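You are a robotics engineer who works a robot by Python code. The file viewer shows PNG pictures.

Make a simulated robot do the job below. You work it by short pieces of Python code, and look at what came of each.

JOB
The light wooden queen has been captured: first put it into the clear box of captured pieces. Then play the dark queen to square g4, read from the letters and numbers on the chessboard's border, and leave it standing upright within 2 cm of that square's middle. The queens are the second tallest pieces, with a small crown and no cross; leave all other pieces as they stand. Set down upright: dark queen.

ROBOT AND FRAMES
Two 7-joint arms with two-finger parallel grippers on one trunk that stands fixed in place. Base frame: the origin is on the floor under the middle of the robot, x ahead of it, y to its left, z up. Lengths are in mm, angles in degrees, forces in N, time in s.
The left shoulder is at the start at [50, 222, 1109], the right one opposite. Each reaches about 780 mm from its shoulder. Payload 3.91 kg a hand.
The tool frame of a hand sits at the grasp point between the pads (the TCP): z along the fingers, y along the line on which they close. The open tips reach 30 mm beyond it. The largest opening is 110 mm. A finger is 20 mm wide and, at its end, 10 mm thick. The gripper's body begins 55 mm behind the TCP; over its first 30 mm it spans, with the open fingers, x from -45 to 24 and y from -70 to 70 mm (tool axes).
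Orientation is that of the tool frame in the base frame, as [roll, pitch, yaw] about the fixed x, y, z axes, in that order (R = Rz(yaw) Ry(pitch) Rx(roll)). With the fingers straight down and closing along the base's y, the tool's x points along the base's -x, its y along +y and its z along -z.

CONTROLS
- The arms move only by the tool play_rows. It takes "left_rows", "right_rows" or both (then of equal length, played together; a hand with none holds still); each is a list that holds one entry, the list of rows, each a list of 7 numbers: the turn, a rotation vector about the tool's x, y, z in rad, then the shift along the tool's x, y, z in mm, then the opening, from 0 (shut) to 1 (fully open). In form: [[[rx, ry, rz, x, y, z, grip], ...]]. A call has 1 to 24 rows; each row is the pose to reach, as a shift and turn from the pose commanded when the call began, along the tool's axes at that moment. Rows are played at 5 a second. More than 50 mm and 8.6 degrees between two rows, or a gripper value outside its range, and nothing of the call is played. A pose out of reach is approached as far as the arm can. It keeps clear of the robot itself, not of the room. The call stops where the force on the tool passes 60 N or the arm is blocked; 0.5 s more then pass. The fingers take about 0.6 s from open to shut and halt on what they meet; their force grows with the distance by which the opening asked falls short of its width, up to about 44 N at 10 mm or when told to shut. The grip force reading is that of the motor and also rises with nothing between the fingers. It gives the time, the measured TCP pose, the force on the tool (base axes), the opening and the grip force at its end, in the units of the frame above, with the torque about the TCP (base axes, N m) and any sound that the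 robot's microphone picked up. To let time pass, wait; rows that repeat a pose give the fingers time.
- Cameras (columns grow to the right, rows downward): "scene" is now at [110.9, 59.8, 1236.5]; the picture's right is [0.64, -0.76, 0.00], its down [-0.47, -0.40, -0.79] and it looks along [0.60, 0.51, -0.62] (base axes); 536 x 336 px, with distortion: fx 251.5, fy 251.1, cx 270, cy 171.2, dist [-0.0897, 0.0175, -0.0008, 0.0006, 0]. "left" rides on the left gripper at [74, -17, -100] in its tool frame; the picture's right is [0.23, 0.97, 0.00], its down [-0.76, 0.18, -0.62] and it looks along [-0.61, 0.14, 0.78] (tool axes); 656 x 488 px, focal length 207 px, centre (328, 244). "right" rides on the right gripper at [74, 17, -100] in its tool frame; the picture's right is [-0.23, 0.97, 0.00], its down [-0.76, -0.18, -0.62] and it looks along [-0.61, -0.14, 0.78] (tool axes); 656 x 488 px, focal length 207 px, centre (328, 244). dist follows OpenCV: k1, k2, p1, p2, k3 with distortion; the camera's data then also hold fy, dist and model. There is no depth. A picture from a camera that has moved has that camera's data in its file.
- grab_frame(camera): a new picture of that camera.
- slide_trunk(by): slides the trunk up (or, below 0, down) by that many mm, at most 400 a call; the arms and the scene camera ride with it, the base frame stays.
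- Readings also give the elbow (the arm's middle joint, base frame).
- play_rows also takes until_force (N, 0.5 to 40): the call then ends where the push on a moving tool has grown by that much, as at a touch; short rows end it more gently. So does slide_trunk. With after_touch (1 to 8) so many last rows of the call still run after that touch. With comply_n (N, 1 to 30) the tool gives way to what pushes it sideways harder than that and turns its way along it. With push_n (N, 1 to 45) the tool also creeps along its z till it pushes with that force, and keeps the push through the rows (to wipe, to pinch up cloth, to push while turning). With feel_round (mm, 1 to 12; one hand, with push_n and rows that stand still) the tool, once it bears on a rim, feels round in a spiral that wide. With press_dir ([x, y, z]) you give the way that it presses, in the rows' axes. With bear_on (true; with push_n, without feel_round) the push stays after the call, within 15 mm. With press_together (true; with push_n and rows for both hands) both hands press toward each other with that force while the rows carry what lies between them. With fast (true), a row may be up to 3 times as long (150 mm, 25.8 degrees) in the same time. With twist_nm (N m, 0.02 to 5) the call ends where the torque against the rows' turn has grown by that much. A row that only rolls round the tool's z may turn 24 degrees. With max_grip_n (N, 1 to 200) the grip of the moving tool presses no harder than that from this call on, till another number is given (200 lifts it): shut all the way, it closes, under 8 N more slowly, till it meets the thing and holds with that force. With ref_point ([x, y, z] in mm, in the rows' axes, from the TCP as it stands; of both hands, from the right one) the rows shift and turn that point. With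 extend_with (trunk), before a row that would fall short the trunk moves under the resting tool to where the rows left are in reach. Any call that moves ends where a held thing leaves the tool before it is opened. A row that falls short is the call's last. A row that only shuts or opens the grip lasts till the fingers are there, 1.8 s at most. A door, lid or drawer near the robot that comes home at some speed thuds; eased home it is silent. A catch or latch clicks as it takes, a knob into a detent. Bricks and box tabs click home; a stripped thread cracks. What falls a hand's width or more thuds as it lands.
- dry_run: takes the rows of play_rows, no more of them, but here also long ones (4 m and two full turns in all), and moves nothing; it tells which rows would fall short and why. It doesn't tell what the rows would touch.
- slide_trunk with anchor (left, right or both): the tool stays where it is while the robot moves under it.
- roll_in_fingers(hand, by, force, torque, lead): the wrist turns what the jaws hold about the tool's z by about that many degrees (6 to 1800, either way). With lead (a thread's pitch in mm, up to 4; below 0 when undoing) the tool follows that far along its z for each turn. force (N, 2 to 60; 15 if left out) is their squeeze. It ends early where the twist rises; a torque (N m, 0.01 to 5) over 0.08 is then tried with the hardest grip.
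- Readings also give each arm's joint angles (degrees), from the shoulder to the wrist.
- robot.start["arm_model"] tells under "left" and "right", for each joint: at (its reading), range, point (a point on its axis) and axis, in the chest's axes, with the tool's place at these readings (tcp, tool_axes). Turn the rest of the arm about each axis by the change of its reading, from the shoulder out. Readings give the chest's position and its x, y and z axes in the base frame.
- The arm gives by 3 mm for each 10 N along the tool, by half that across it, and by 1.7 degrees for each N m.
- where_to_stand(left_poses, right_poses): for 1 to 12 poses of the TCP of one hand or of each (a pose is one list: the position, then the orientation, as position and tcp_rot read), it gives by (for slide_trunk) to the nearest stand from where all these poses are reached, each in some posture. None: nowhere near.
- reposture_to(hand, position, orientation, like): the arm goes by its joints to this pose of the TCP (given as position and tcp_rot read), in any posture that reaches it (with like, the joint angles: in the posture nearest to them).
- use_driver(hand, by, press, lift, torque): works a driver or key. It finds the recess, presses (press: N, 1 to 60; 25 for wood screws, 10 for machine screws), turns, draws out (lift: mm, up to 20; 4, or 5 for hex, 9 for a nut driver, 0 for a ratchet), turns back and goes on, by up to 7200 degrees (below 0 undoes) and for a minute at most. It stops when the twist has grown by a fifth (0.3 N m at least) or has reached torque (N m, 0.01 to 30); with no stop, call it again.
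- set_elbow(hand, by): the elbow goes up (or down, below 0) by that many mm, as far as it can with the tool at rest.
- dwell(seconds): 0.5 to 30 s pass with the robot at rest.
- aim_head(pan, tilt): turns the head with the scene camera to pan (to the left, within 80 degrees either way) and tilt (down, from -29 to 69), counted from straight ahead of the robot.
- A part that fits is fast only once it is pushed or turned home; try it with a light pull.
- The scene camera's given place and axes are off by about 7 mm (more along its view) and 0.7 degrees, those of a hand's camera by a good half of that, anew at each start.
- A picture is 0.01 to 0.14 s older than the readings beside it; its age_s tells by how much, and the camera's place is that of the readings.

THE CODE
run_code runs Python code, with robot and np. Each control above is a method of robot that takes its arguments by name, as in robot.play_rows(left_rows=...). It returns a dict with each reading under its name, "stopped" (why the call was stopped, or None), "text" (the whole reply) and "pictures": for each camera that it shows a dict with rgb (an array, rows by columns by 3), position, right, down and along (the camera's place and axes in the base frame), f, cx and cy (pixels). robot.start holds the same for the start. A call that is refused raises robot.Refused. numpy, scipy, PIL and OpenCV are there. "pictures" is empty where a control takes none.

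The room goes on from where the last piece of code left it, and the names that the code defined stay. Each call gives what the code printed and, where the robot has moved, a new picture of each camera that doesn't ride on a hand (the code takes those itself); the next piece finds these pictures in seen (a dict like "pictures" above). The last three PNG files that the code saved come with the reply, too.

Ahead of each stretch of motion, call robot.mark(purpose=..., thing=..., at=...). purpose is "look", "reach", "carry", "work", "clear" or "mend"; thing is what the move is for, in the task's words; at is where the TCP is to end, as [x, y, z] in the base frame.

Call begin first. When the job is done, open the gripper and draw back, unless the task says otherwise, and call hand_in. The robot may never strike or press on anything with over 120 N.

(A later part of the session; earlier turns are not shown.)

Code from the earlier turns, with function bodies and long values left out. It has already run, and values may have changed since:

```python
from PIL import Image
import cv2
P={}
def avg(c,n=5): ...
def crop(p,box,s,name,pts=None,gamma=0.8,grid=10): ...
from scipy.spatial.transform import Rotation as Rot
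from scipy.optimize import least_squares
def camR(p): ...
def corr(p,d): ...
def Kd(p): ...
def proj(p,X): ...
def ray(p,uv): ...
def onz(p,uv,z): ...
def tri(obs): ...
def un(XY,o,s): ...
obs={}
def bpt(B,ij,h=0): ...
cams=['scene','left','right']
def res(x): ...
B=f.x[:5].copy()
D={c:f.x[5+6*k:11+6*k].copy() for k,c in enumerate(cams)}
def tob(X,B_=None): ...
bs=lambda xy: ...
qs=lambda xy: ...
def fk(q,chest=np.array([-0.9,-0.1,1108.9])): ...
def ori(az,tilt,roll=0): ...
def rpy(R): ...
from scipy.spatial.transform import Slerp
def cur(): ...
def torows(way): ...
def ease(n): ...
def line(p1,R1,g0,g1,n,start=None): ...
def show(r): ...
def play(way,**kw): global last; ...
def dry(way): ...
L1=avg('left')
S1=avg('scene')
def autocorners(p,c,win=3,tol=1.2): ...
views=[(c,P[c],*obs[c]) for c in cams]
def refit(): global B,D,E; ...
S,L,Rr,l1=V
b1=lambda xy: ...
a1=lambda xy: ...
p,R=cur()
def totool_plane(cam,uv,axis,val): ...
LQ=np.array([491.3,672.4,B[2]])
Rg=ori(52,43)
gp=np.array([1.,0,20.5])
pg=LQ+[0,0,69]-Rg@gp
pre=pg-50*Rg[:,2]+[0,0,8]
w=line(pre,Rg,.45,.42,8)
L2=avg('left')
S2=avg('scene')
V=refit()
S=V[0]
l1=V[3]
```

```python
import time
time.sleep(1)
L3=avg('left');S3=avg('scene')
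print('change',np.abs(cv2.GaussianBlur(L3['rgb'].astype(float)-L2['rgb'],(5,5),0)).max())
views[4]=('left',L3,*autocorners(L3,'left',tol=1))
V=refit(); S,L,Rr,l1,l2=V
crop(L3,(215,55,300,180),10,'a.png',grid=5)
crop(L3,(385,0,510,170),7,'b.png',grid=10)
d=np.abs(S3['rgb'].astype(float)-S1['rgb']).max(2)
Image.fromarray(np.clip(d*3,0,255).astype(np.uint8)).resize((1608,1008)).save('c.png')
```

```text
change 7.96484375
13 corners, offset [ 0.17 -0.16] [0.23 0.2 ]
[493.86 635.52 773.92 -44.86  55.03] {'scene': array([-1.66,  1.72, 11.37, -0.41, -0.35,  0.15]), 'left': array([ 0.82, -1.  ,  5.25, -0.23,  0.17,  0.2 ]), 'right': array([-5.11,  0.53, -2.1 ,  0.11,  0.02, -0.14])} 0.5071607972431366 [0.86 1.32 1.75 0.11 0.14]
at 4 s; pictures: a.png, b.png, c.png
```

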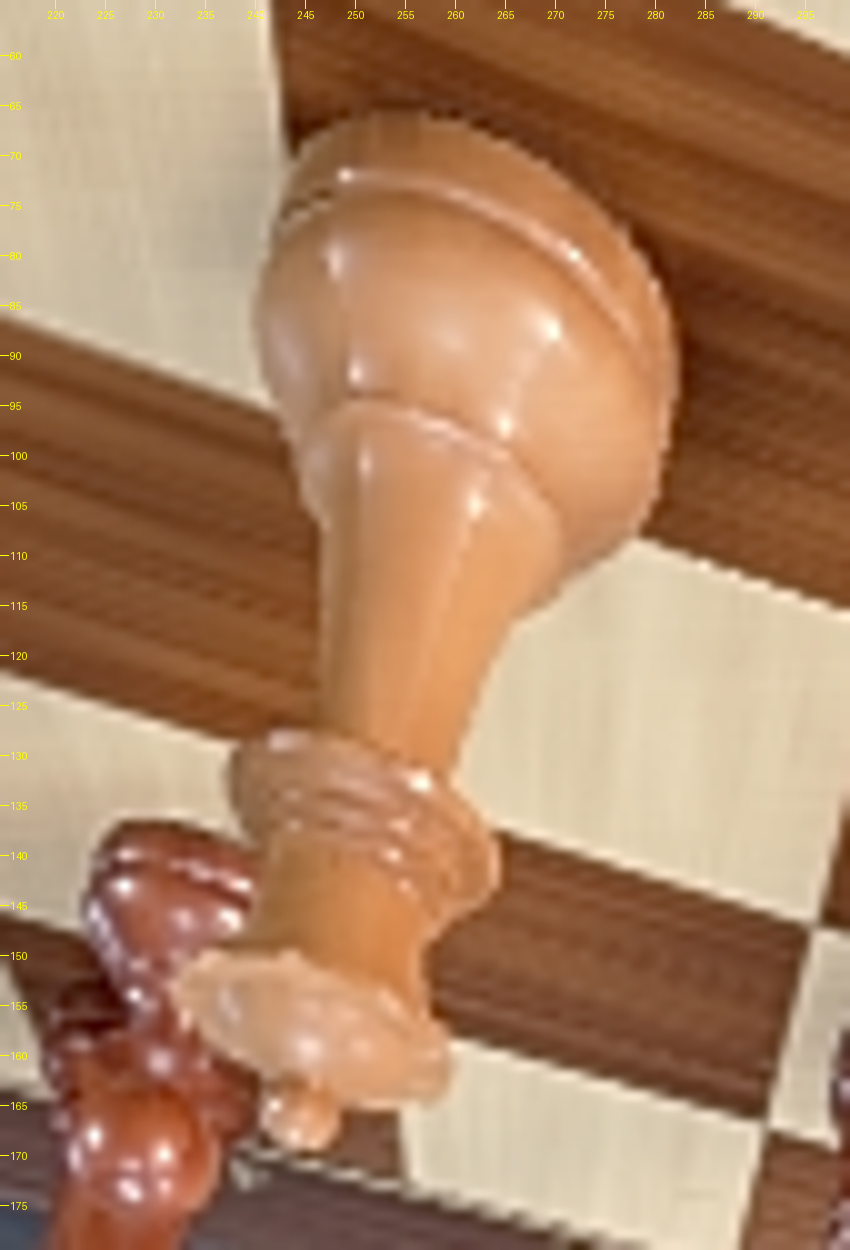

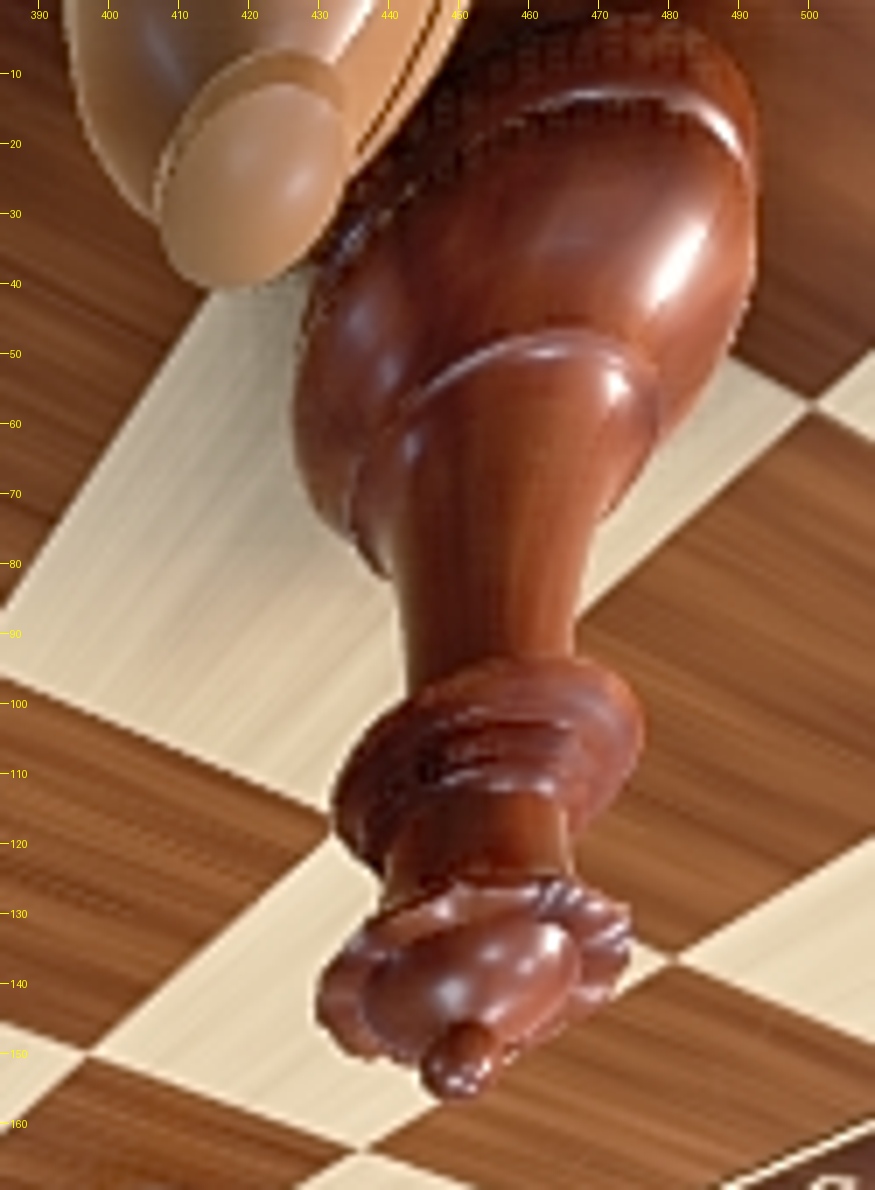

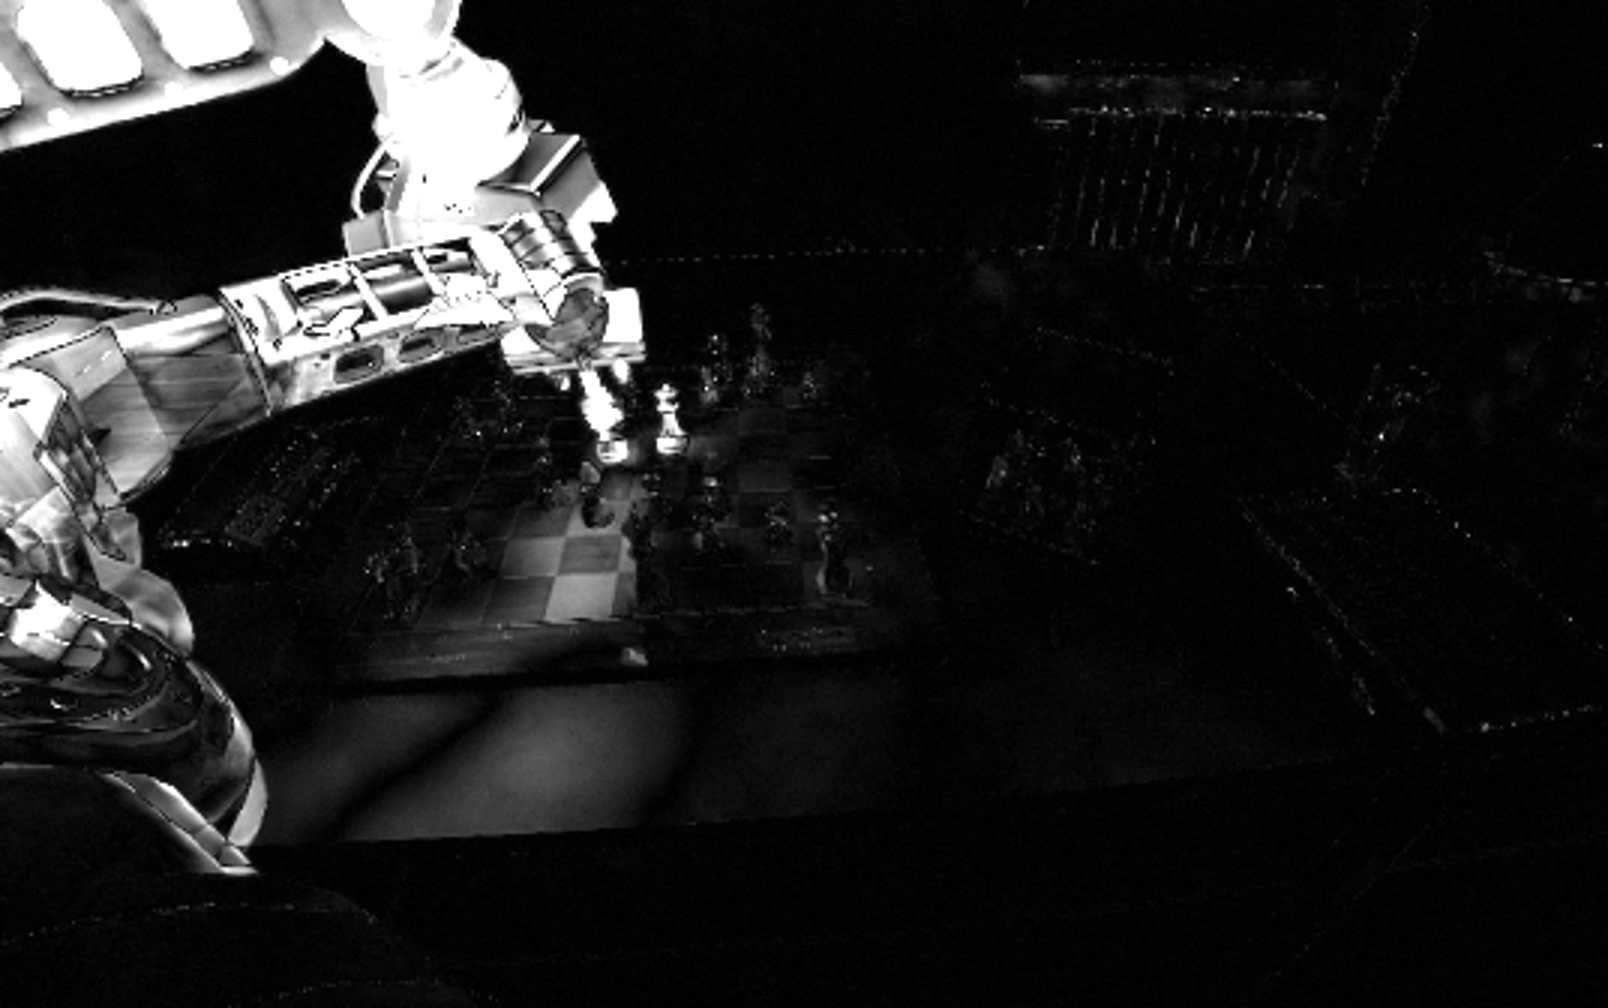

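```python
def circ(X,r=None):
    f=least_squares(lambda c:np.linalg.norm(X[:,:2]-c[:2],axis=1)-(c[2] if r is None else r),np.r_[X[:,:2].mean(0)+[5,5],17]); return f.x,np.abs(f.fun).max()
def height(cam,uv,xy):
    v=ray(cam,uv)[0];o=cam['position'];t=(np.array(xy)-o[:2])@v[:2]/(v[:2]@v[:2]);X=o+t*v
    return round(X[2]-B[2],1),(X[:2]-xy).round(1)
a2=lambda xy: un(xy,(215,55),10); b2=lambda xy: un(xy,(385,0),7)
c=circ(np.r_[onz(l2,a2([(283,188),(310,147),(360,118),(420,111),(490,128),(560,170),(620,228),(662,292),(679,350)]),B[2]+1),onz(l2,a2([(255,310),(660,480)]),B[2]+9)]);print(c)
LQ=np.r_[c[0][:2],B[2]]
for n,u in [('collar',(364,825)),('crown',(311,1030)),('ball',(302,1115)),('top',(297,1150))]: print(n,height(l2,a2(u),LQ[:2]))
c=circ(np.r_[onz(l2,b2([(430,130),(480,78),(540,35),(610,14),(680,22),(730,62),(757,130),(760,200),(315,290)]),B[2]+1),onz(l2,b2([(293,420),(320,510)]),B[2]+9)]);print(c)
DQ=np.r_[c[0][:2],B[2]]
for n,u in [('collar',(487,775)),('crown',(474,975)),('ball',(460,1060)),('top',(455,1098))]: print(n,height(l2,b2(u),DQ[:2]))
print('DQ crown',tri([(S,qs((233,442))),(l1,a1((620,603))),(l2,b2((474,977)))]))
print('LQ crown',tri([(S,un((716,567),(120,50),7)),(l2,a2((311,1030)))]))
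def ring(X,h,r,n=40):
    a=np.linspace(0,2*np.pi,n,endpoint=False); return np.array(X)+np.c_[r*np.cos(a),r*np.sin(a),np.full(n,h)]
def qmodel(X): return np.concatenate([ring(X,1,17.5),ring(X,54,11.5),ring(X,73,11.3),ring(X,81,3,10)])
crop(L3,(215,55,300,180),10,'a.png',proj(l2,qmodel(LQ)),grid=5)
crop(L3,(385,0,510,170),7,'b.png',proj(l2,qmodel(DQ)),grid=10)
crop(L1,(395,135,445,195),16,'c.png',proj(l1,qmodel(DQ)),grid=10)
print(tob(LQ),tob(DQ))
```

```text
(array([545.24, 631.61,  16.75]), np.float64(0.42859544443833286))
collar (np.float64(50.8), array([ 0.1, -0.2]))
crown (np.float64(69.5), array([ 0.4, -0.6]))
ball (np.float64(76.7), array([-0.,  0.]))
top (np.float64(79.6), array([-0.1,  0.2]))
(array([401.16, 652.67,  16.96]), np.float64(1.0874804361813553))
collar (np.float64(49.9), array([-0.1, -0. ]))
crown (np.float64(68.1), array([-0.1, -0. ]))
ball (np.float64(75.4), array([0.5, 0. ]))
top (np.float64(78.7), array([ 0.7, -0. ]))
DQ crown (array([400.86, 649.41, 844.72]), [array([0. , 0.2]), array([-0.1,  0.3]), array([0.4, 0.3])])
LQ crown (array([544.08, 629.86, 843.85]), [array([-0. , -0.1]), array([-0. , -0.6])])
[[4.71 4.61]] [[2.59 3.03]]
at 4 s; pictures: a.png, b.png, c.png
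```

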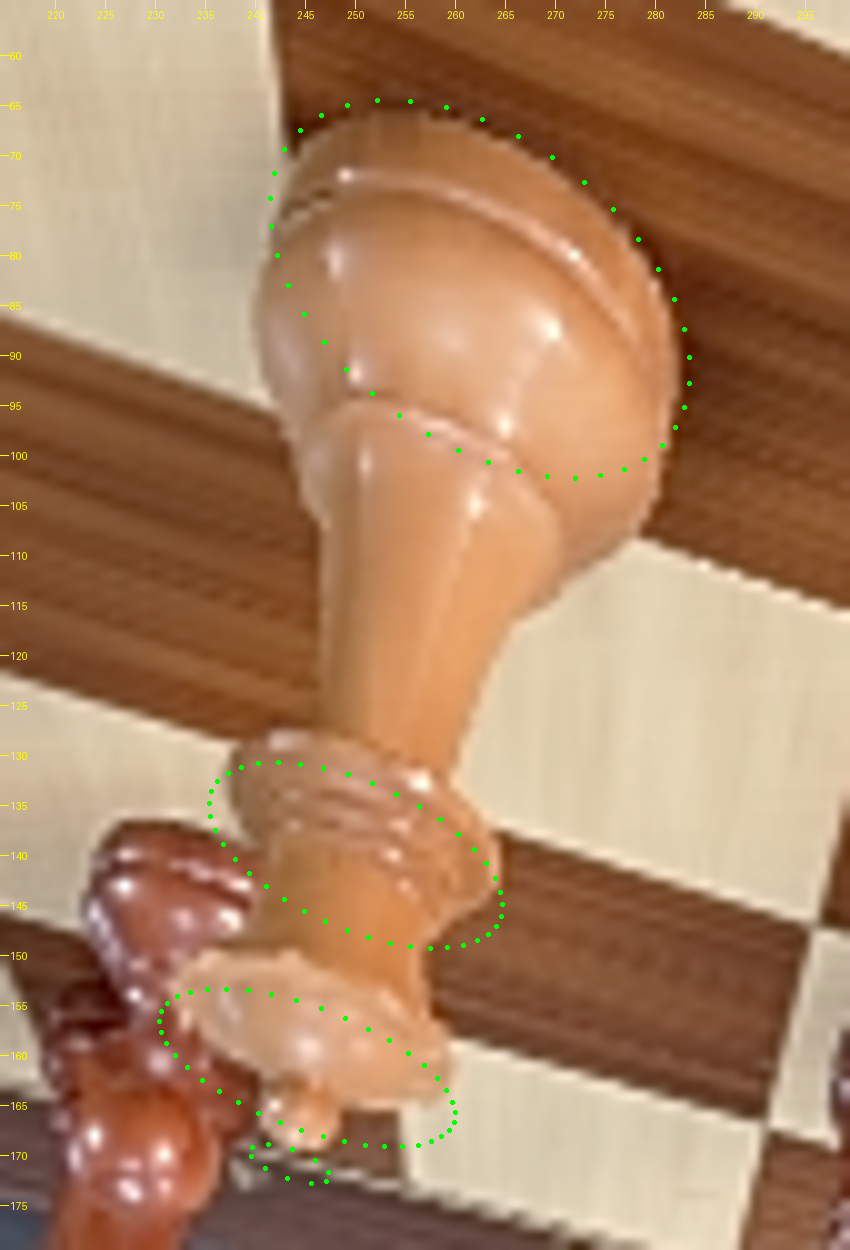

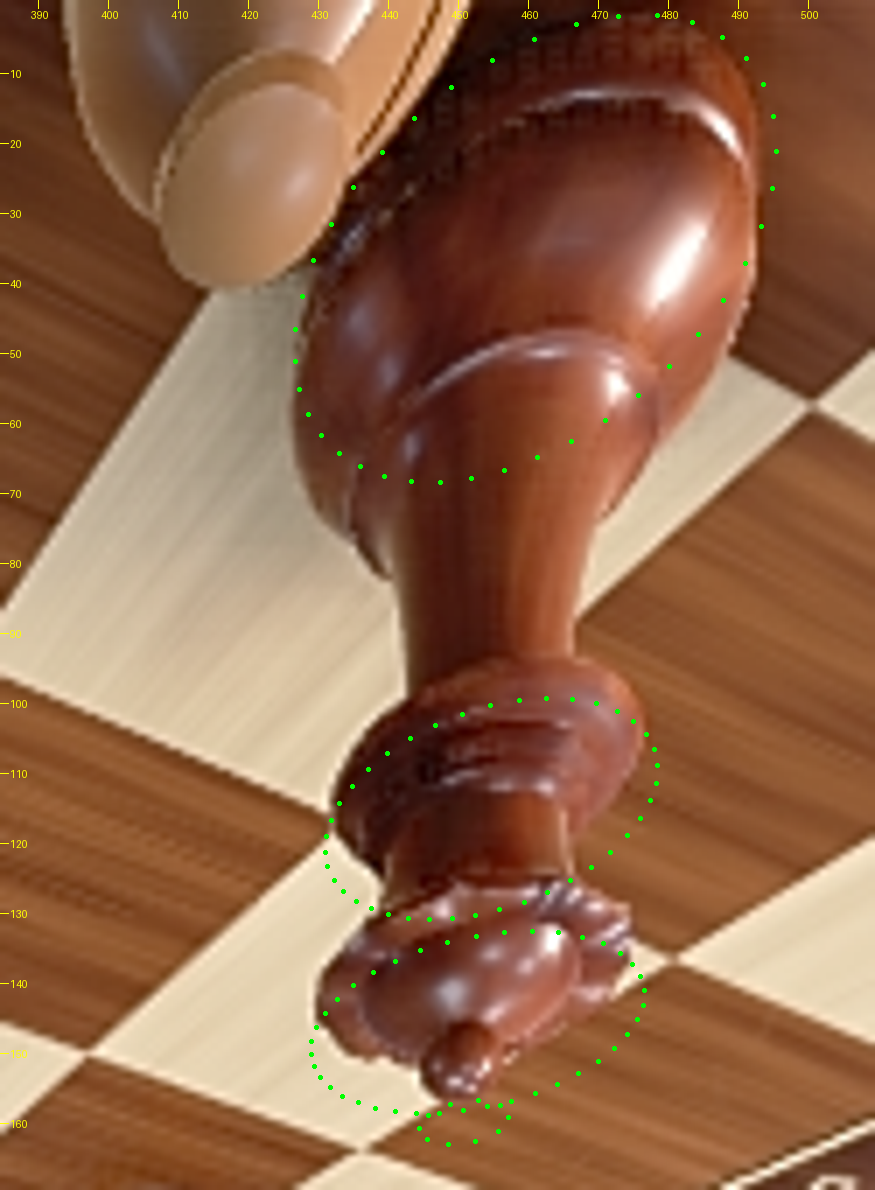

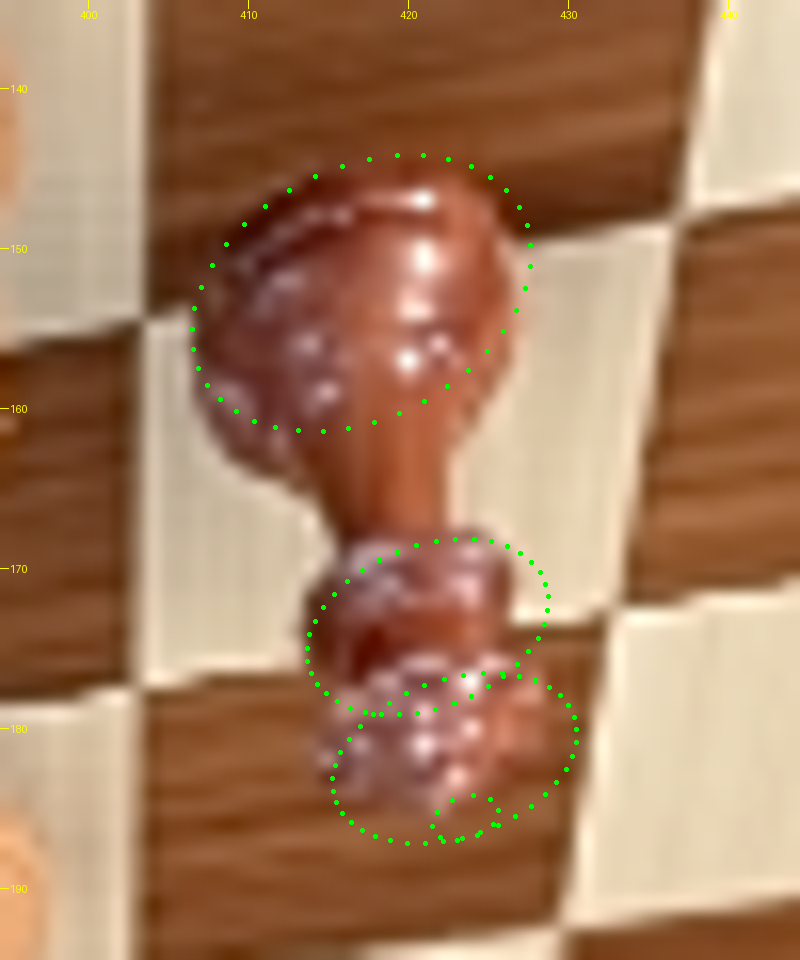

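```python
from math import comb
def bez(ctrl,R1,g0,g1,n,start=None,rs=(0,1)):
    p0,R0=cur() if start is None else start
    c=np.array([p0]+list(ctrl),float);m=len(c)-1
    u=np.linspace(0,1,400); X=sum(comb(m,k)*(u**k*(1-u)**(m-k))[:,None]*c[k] for k in range(m+1))
    d=np.r_[0,np.cumsum(np.linalg.norm(np.diff(X,axis=0),axis=1))];d/=d[-1]
    sl=Slerp([0,1],Rot.from_matrix([R0,R1]));out=[]
    for s in ease(n):
        t=float(np.clip((s-rs[0])/(rs[1]-rs[0]),0,1))
        out.append((np.array([np.interp(s,d,X[:,k]) for k in range(3)]),sl(t).as_matrix(),g0+(g1-g0)*t))
    return out
def qmodel(X): return np.concatenate([ring(X,1,16.5),ring(X,50.5,10.5),ring(X,69,10.5),ring(X,77,3,10)])
LQ=np.array([545.0,631.0,B[2]]); DQ=np.array([400.8,651.7,B[2]])
Rg=ori(45,43); gp=np.array([0.5,0,20.])
pg=LQ+[0,0,69]-Rg@gp
w=bez([pg-55*Rg[:,2]+[0,0,8],pg-40*Rg[:,2]+[0,0,5],pg],Rg,.42,.42,7,rs=(0,.7))
for p,R,g in w: print(p,'crown in tool',R.T@(LQ+[0,0,69]-p),'cam',p+R@[74,-17,-100])
dry(w)
robot.mark(purpose='reach',thing='light wooden queen',at=[float(v) for v in pg])
r=play(w)
L4=avg('left',3);l4=corr(L4,D['left'])
crop(L4,(0,0,656,488),2,'a.png',grid=50)
crop(L4,(260,90,400,260),7,'b.png',proj(l4,qmodel(LQ)))
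```

```text
[470.96 628.11 906.44] crown in tool [  7.72 -55.83  79.68] cam [407.1  522.32 928.71]
[482.9  618.81 905.27] crown in tool [  6.4  -39.44  79.34] cam [416.46 514.65 927.64]
[497.79 609.57 901.48] crown in tool [  5.24 -20.7   75.24] cam [428.33 507.42 923.96]
[513.13 606.17 891.6 ] crown in tool [ 3.98 -5.77 62.87] cam [440.57 506.23 914.19]
[523.83 610.81 878.04] crown in tool [ 2.56 -0.7  45.63] cam [449.35 512.3  900.71]
[530.95 617.   866.14] crown in tool [ 1.33 -0.04 30.51] cam [456.48 518.49 888.81]
[535.61 621.61 857.89] crown in tool [ 0.5 -0.  20. ] cam [461.14 523.1  880.56]
every row is in reach
stopped: None {'t': 5.9, 'left_position': [536.5, 622.7, 858.4], 'left_tcp_rot': [-179.9, 42.7, -135.0], 'left_force': [0.0, -0.5, 0.6], 'left_ft_torque': [0.02, 0.02, 0.0], 'left_grip_width': 46.1, 'left_gripper_force': 0.0, 'left_joint angles': [42.3, 62.8, -37.7, 66.0, 38.5, -57.1, 48.2], 'left_elbow': [160.8, 481.7, 1011.7], 'chest position': [-0.9, -0.1, 1108.9]}
at 6 s; pictures: scene, a.png, b.png
```

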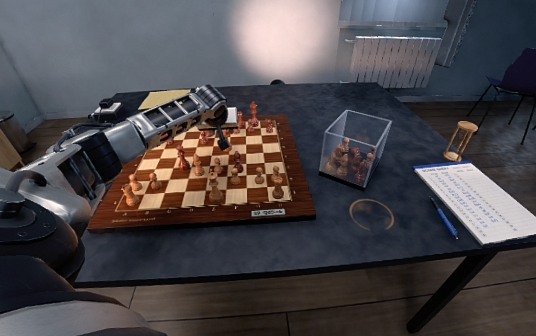

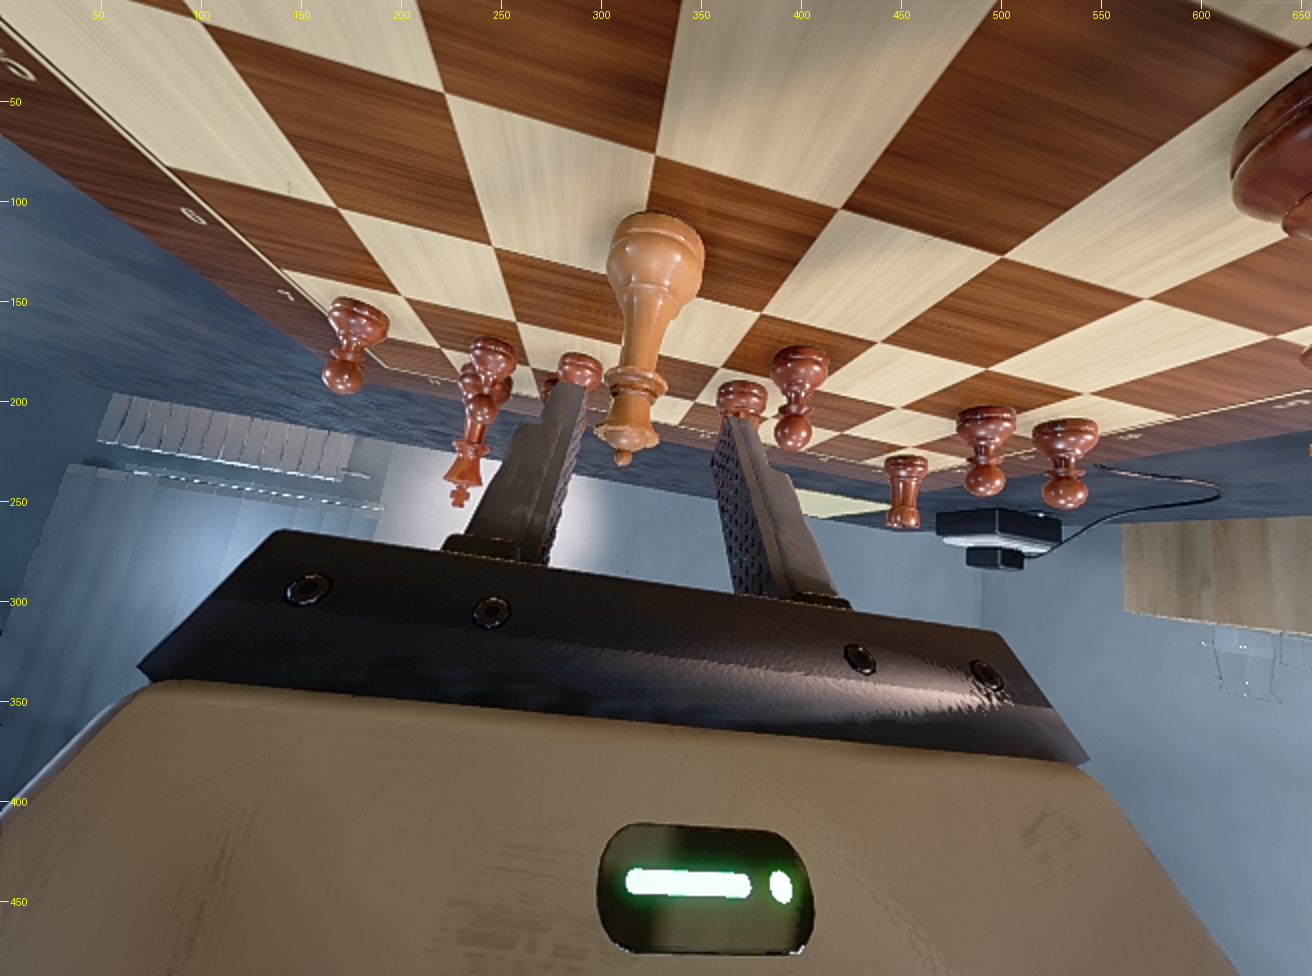

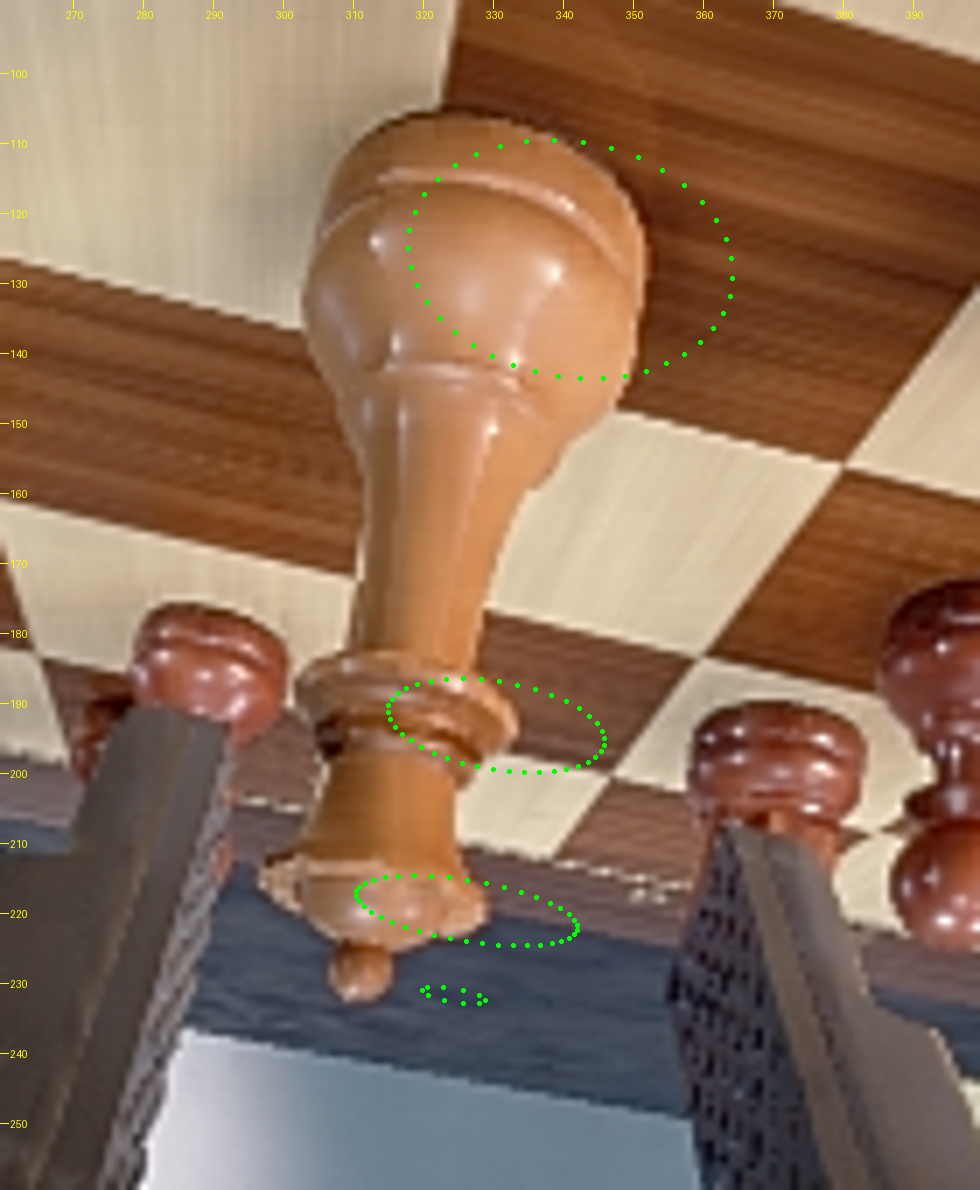

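```python
time.sleep(1.5)
L5=avg('left',3)
print('change',np.abs(cv2.GaussianBlur(L5['rgb'].astype(float)-L4['rgb'],(5,5),0)).max())
views.append(('left',L5,*autocorners(L5,'left',tol=1.5)))
V=refit(); S,L,Rr,l1,l2,l5=V
c4=lambda xy: un(xy,(260,90),7)
c=circ(np.r_[onz(l5,c4([(325,195),(345,152),(390,122),(445,110),(500,115),(560,137),(610,177),(640,225),(648,270)]),B[2]+1),onz(l5,c4([(303,305),(638,345)]),B[2]+9)]);print(c)
LQn=np.r_[c[0][:2],B[2]]
for n,u in [('collar',(405,703)),('crown',(372,895)),('ball',(360,970))]: print(n,height(l5,c4(u),LQn[:2]))
p,R=cur();print(tob(LQn),R.T@(LQn+[0,0,69]-p))
print('tips',totool_plane(l5,c4([(230,727),(722,825)]),2,30))
crop(L5,(260,90,400,260),7,'b.png',proj(l5,qmodel(LQn)))
print(robot.grab_frame(camera='left')['text'])
```

```text
change 8.78125
15 corners, offset [ 0.38 -1.17] [0.37 0.5 ]
[494.08 635.19 772.83 -44.9   55.11] {'scene': array([-1.52,  2.59, 10.72, -0.42, -0.32,  0.17]), 'left': array([ 0.69, -1.53,  5.18, -0.2 ,  0.1 ,  0.24]), 'right': array([-6.1 ,  0.31, -2.1 ,  0.12, -0.01, -0.12])} 0.5412784280240643 [0.74 1.29 1.65 0.1  0.11]
(array([552.54, 625.19,  16.89]), np.float64(0.5040744590117399))
collar (np.float64(50.2), array([ 0.1, -0.1]))
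crown (np.float64(69.6), array([ 0.1, -0.1]))
ball (np.float64(76.9), array([ 0., -0.]))
[[4.88 4.62]] [ 1.61 -9.54 21.08]
tips [[ 10.53 -25.35  30.  ]
 [ 10.96  22.93  30.  ]]
taken
at 6 s; pictures: b.png
```

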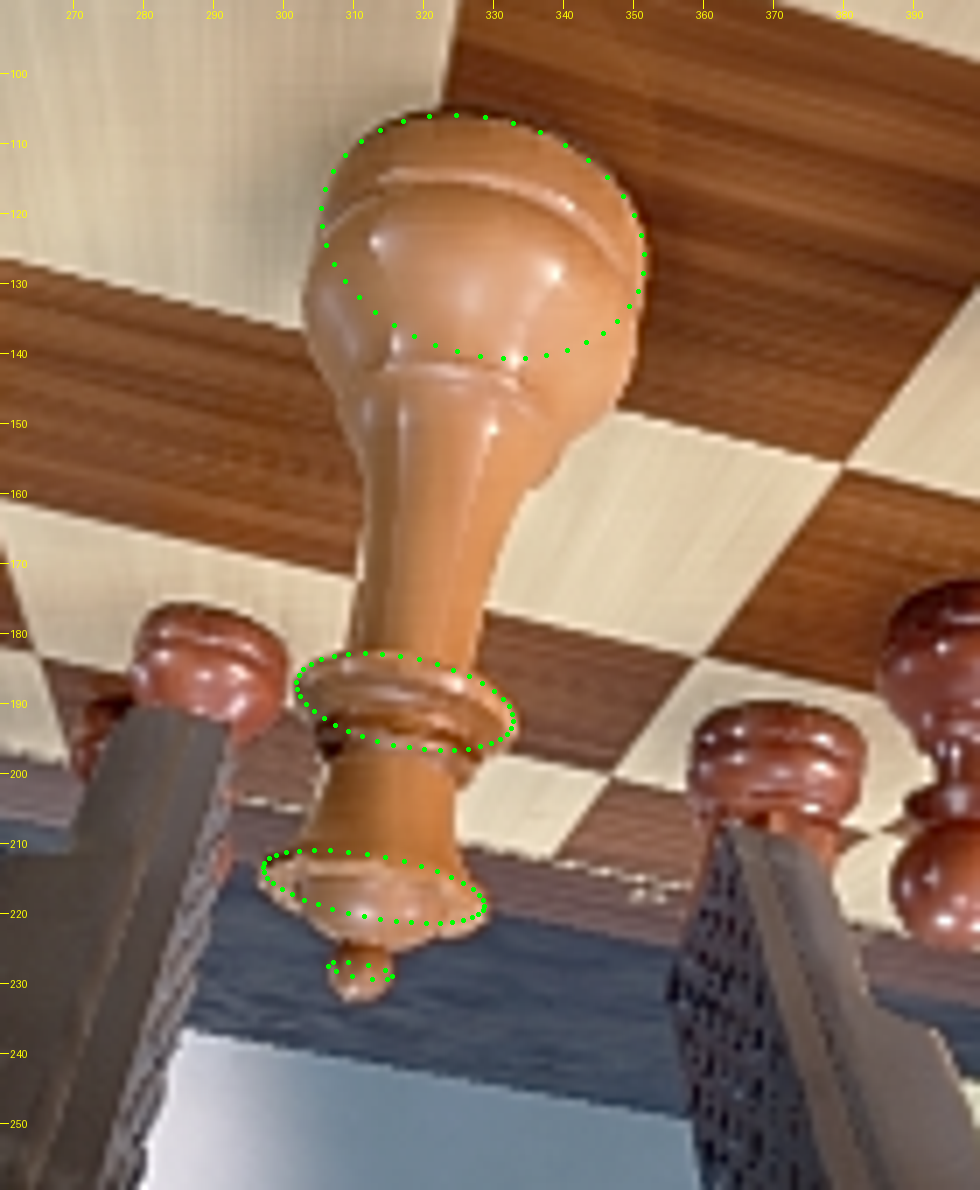

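```python
p,R=cur(); sh=np.array([0.7,-8.5,0.8])
robot.mark(purpose='reach',thing='light wooden queen',at=[float(v) for v in p+R@sh])
r=play([(p+R@sh*.7,R,.42),(p+R@sh,R,.36),(p+R@sh,R,0)],max_grip_n=15)
L6=avg('left',3);l6=corr(L6,D['left']+E[-1])
crop(L6,(260,90,400,260),7,'b.png',proj(l6,qmodel(LQn)))
```

```text
stopped: None {'t': 8.5, 'left_position': [543.0, 615.3, 858.1], 'left_tcp_rot': [-179.9, 42.8, -135.0], 'left_force': [0.4, -0.6, 0.8], 'left_ft_torque': [0.04, -0.05, 0.0], 'left_grip_width': 19.9, 'left_gripper_force': 13.5, 'left_joint angles': [43.4, 61.4, -37.9, 65.2, 37.3, -57.8, 48.4], 'left_elbow': [165.7, 477.8, 1005.9], 'chest position': [-0.9, -0.1, 1108.8]}
at 9 s; pictures: scene, b.png
```

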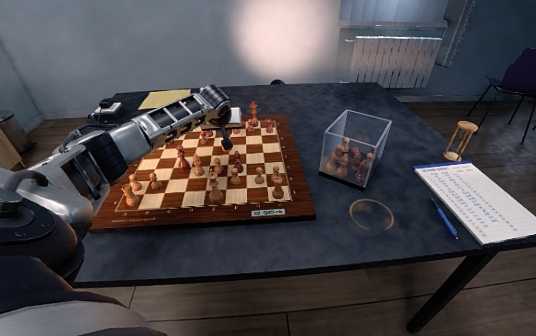

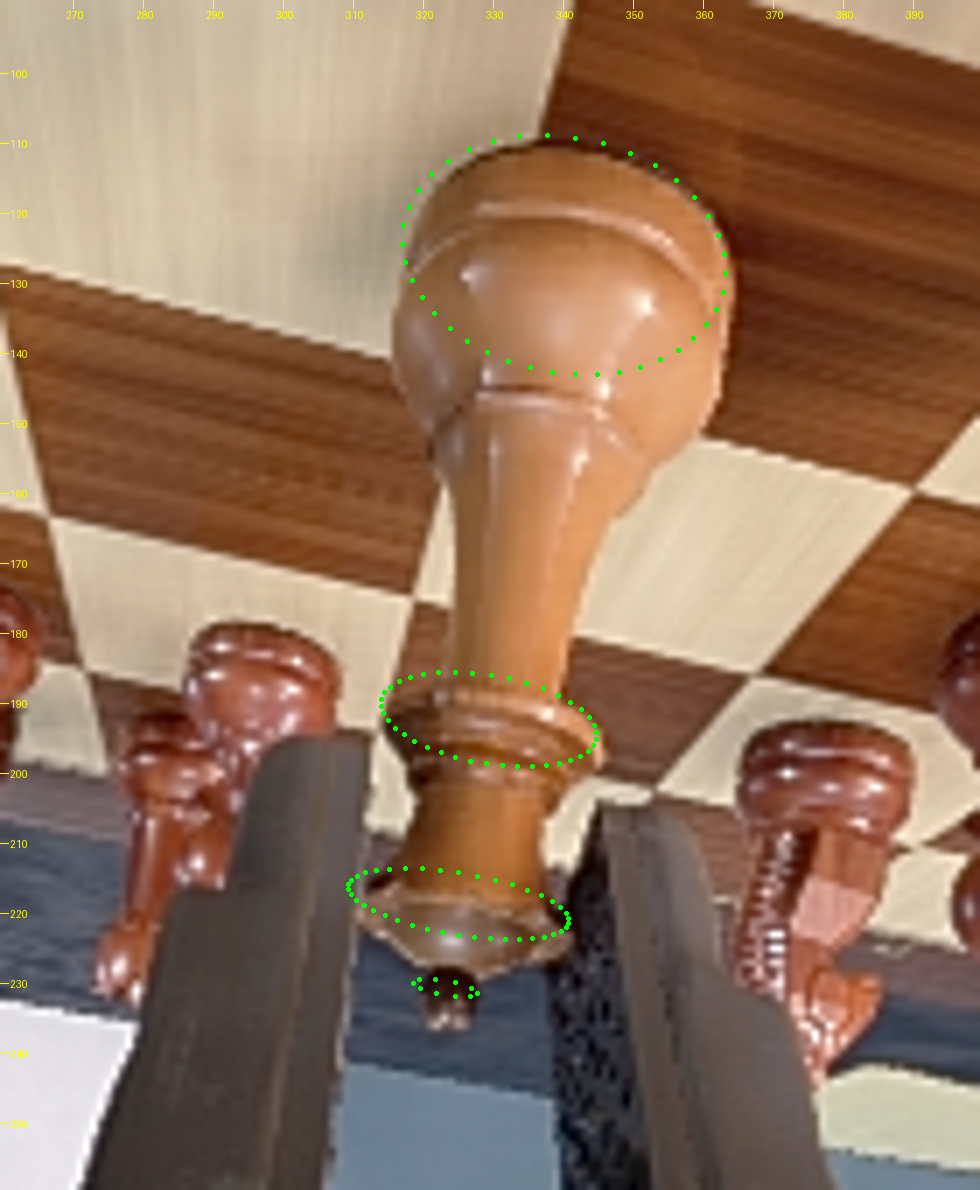

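```python
p,R=cur()
qb_tool=R.T@(LQn+[0,0,2]-p); print('base in tool',qb_tool)
rim=[tri([(S,bs(a)),(l1,b1(b))])[0] for a,b in[((208,368),(740,715)),((417,152),(850,1067)),((862,263),(218,932))]]
rim.append(tri([(S,bs((712,520))),(Rr,un((312,548),(390,200),10)),(l1,un((209,392),(0,0),2))])[0]); rim=np.array(rim);print(rim,rim.mean(0))
Rb=ori(7,42.8)
hov=np.r_[rim.mean(0)[:2]+[-8,5],rim[:,2].mean()+28]-Rb@qb_tool; print(hov)
w=bez([p+[0,0,130],p+[0,0,190],hov+[-40,120,25],hov],Rb,0,0,17,rs=(.15,.95))
for a,b,g in w: print(a+b@qb_tool)
dry(w)
```

```text
base in tool [46.5   0.37 70.43]
[[654.16 332.61 898.03]
 [815.46 352.19 898.29]
 [832.31 218.54 898.43]
 [669.84 199.22 899.12]] [742.94 275.64 898.47]
[ 721.36  278.6  1009.74]
[552.56 625.16 791.89]
[552.8  624.77 813.49]
[553.88 623.06 838.94]
[557.51 617.45 867.08]
[565.87 604.22 894.74]
[579.66 581.83 916.47]
[596.74 553.48 930.34]
[615.01 522.42 938.35]
[633.43 490.3  942.48]
[651.4  458.04 943.98]
[668.49 426.33 943.65]
[684.33 395.75 942.02]
[698.6  366.88 939.49]
[711.   340.29 936.38]
[721.3  316.54 932.97]
[729.29 296.44 929.57]
[734.94 280.64 926.47]
every row is in reach
at 9 s; pictures: scene
```

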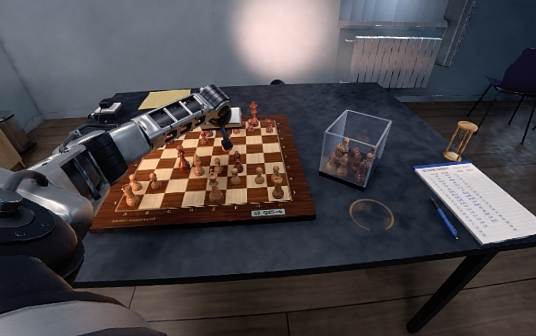

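```python
hov=np.r_[672,286,rim[:,2].mean()+28]-Rb@qb_tool
w=bez([p+[0,0,130],p+[0,0,185],hov+[-50,90,20],hov],Rb,0,0,16,rs=(.15,.95))
robot.mark(purpose='carry',thing='light wooden queen',at=[730.,282.,876.])
r=play(w)
L7=avg('left');l7=corr(L7,D['left']);S7=avg('scene')
crop(L7,(0,0,656,488),2,'a.png',proj(l7,rim),grid=50)
crop(L7,(240,0,440,170),7,'b.png',proj(l7,rim))
crop(S7,(240,10,440,210),6,'c.png')
```

```text
stopped: None {'t': 12.3, 'left_position': [657.8, 283.8, 1010.3], 'left_tcp_rot': [179.9, 42.8, -172.9], 'left_force': [-0.2, 0.2, -0.6], 'left_ft_torque': [-0.03, 0.01, 0.01], 'left_grip_width': 19.9, 'left_gripper_force': 13.1, 'left_joint angles': [69.3, 35.0, -45.7, 77.0, 39.7, -79.8, 33.1], 'left_elbow': [290.2, 381.5, 1034.2], 'chest position': [-0.9, -0.1, 1109.0]}
at 12 s; pictures: scene, a.png, b.png, c.png
```

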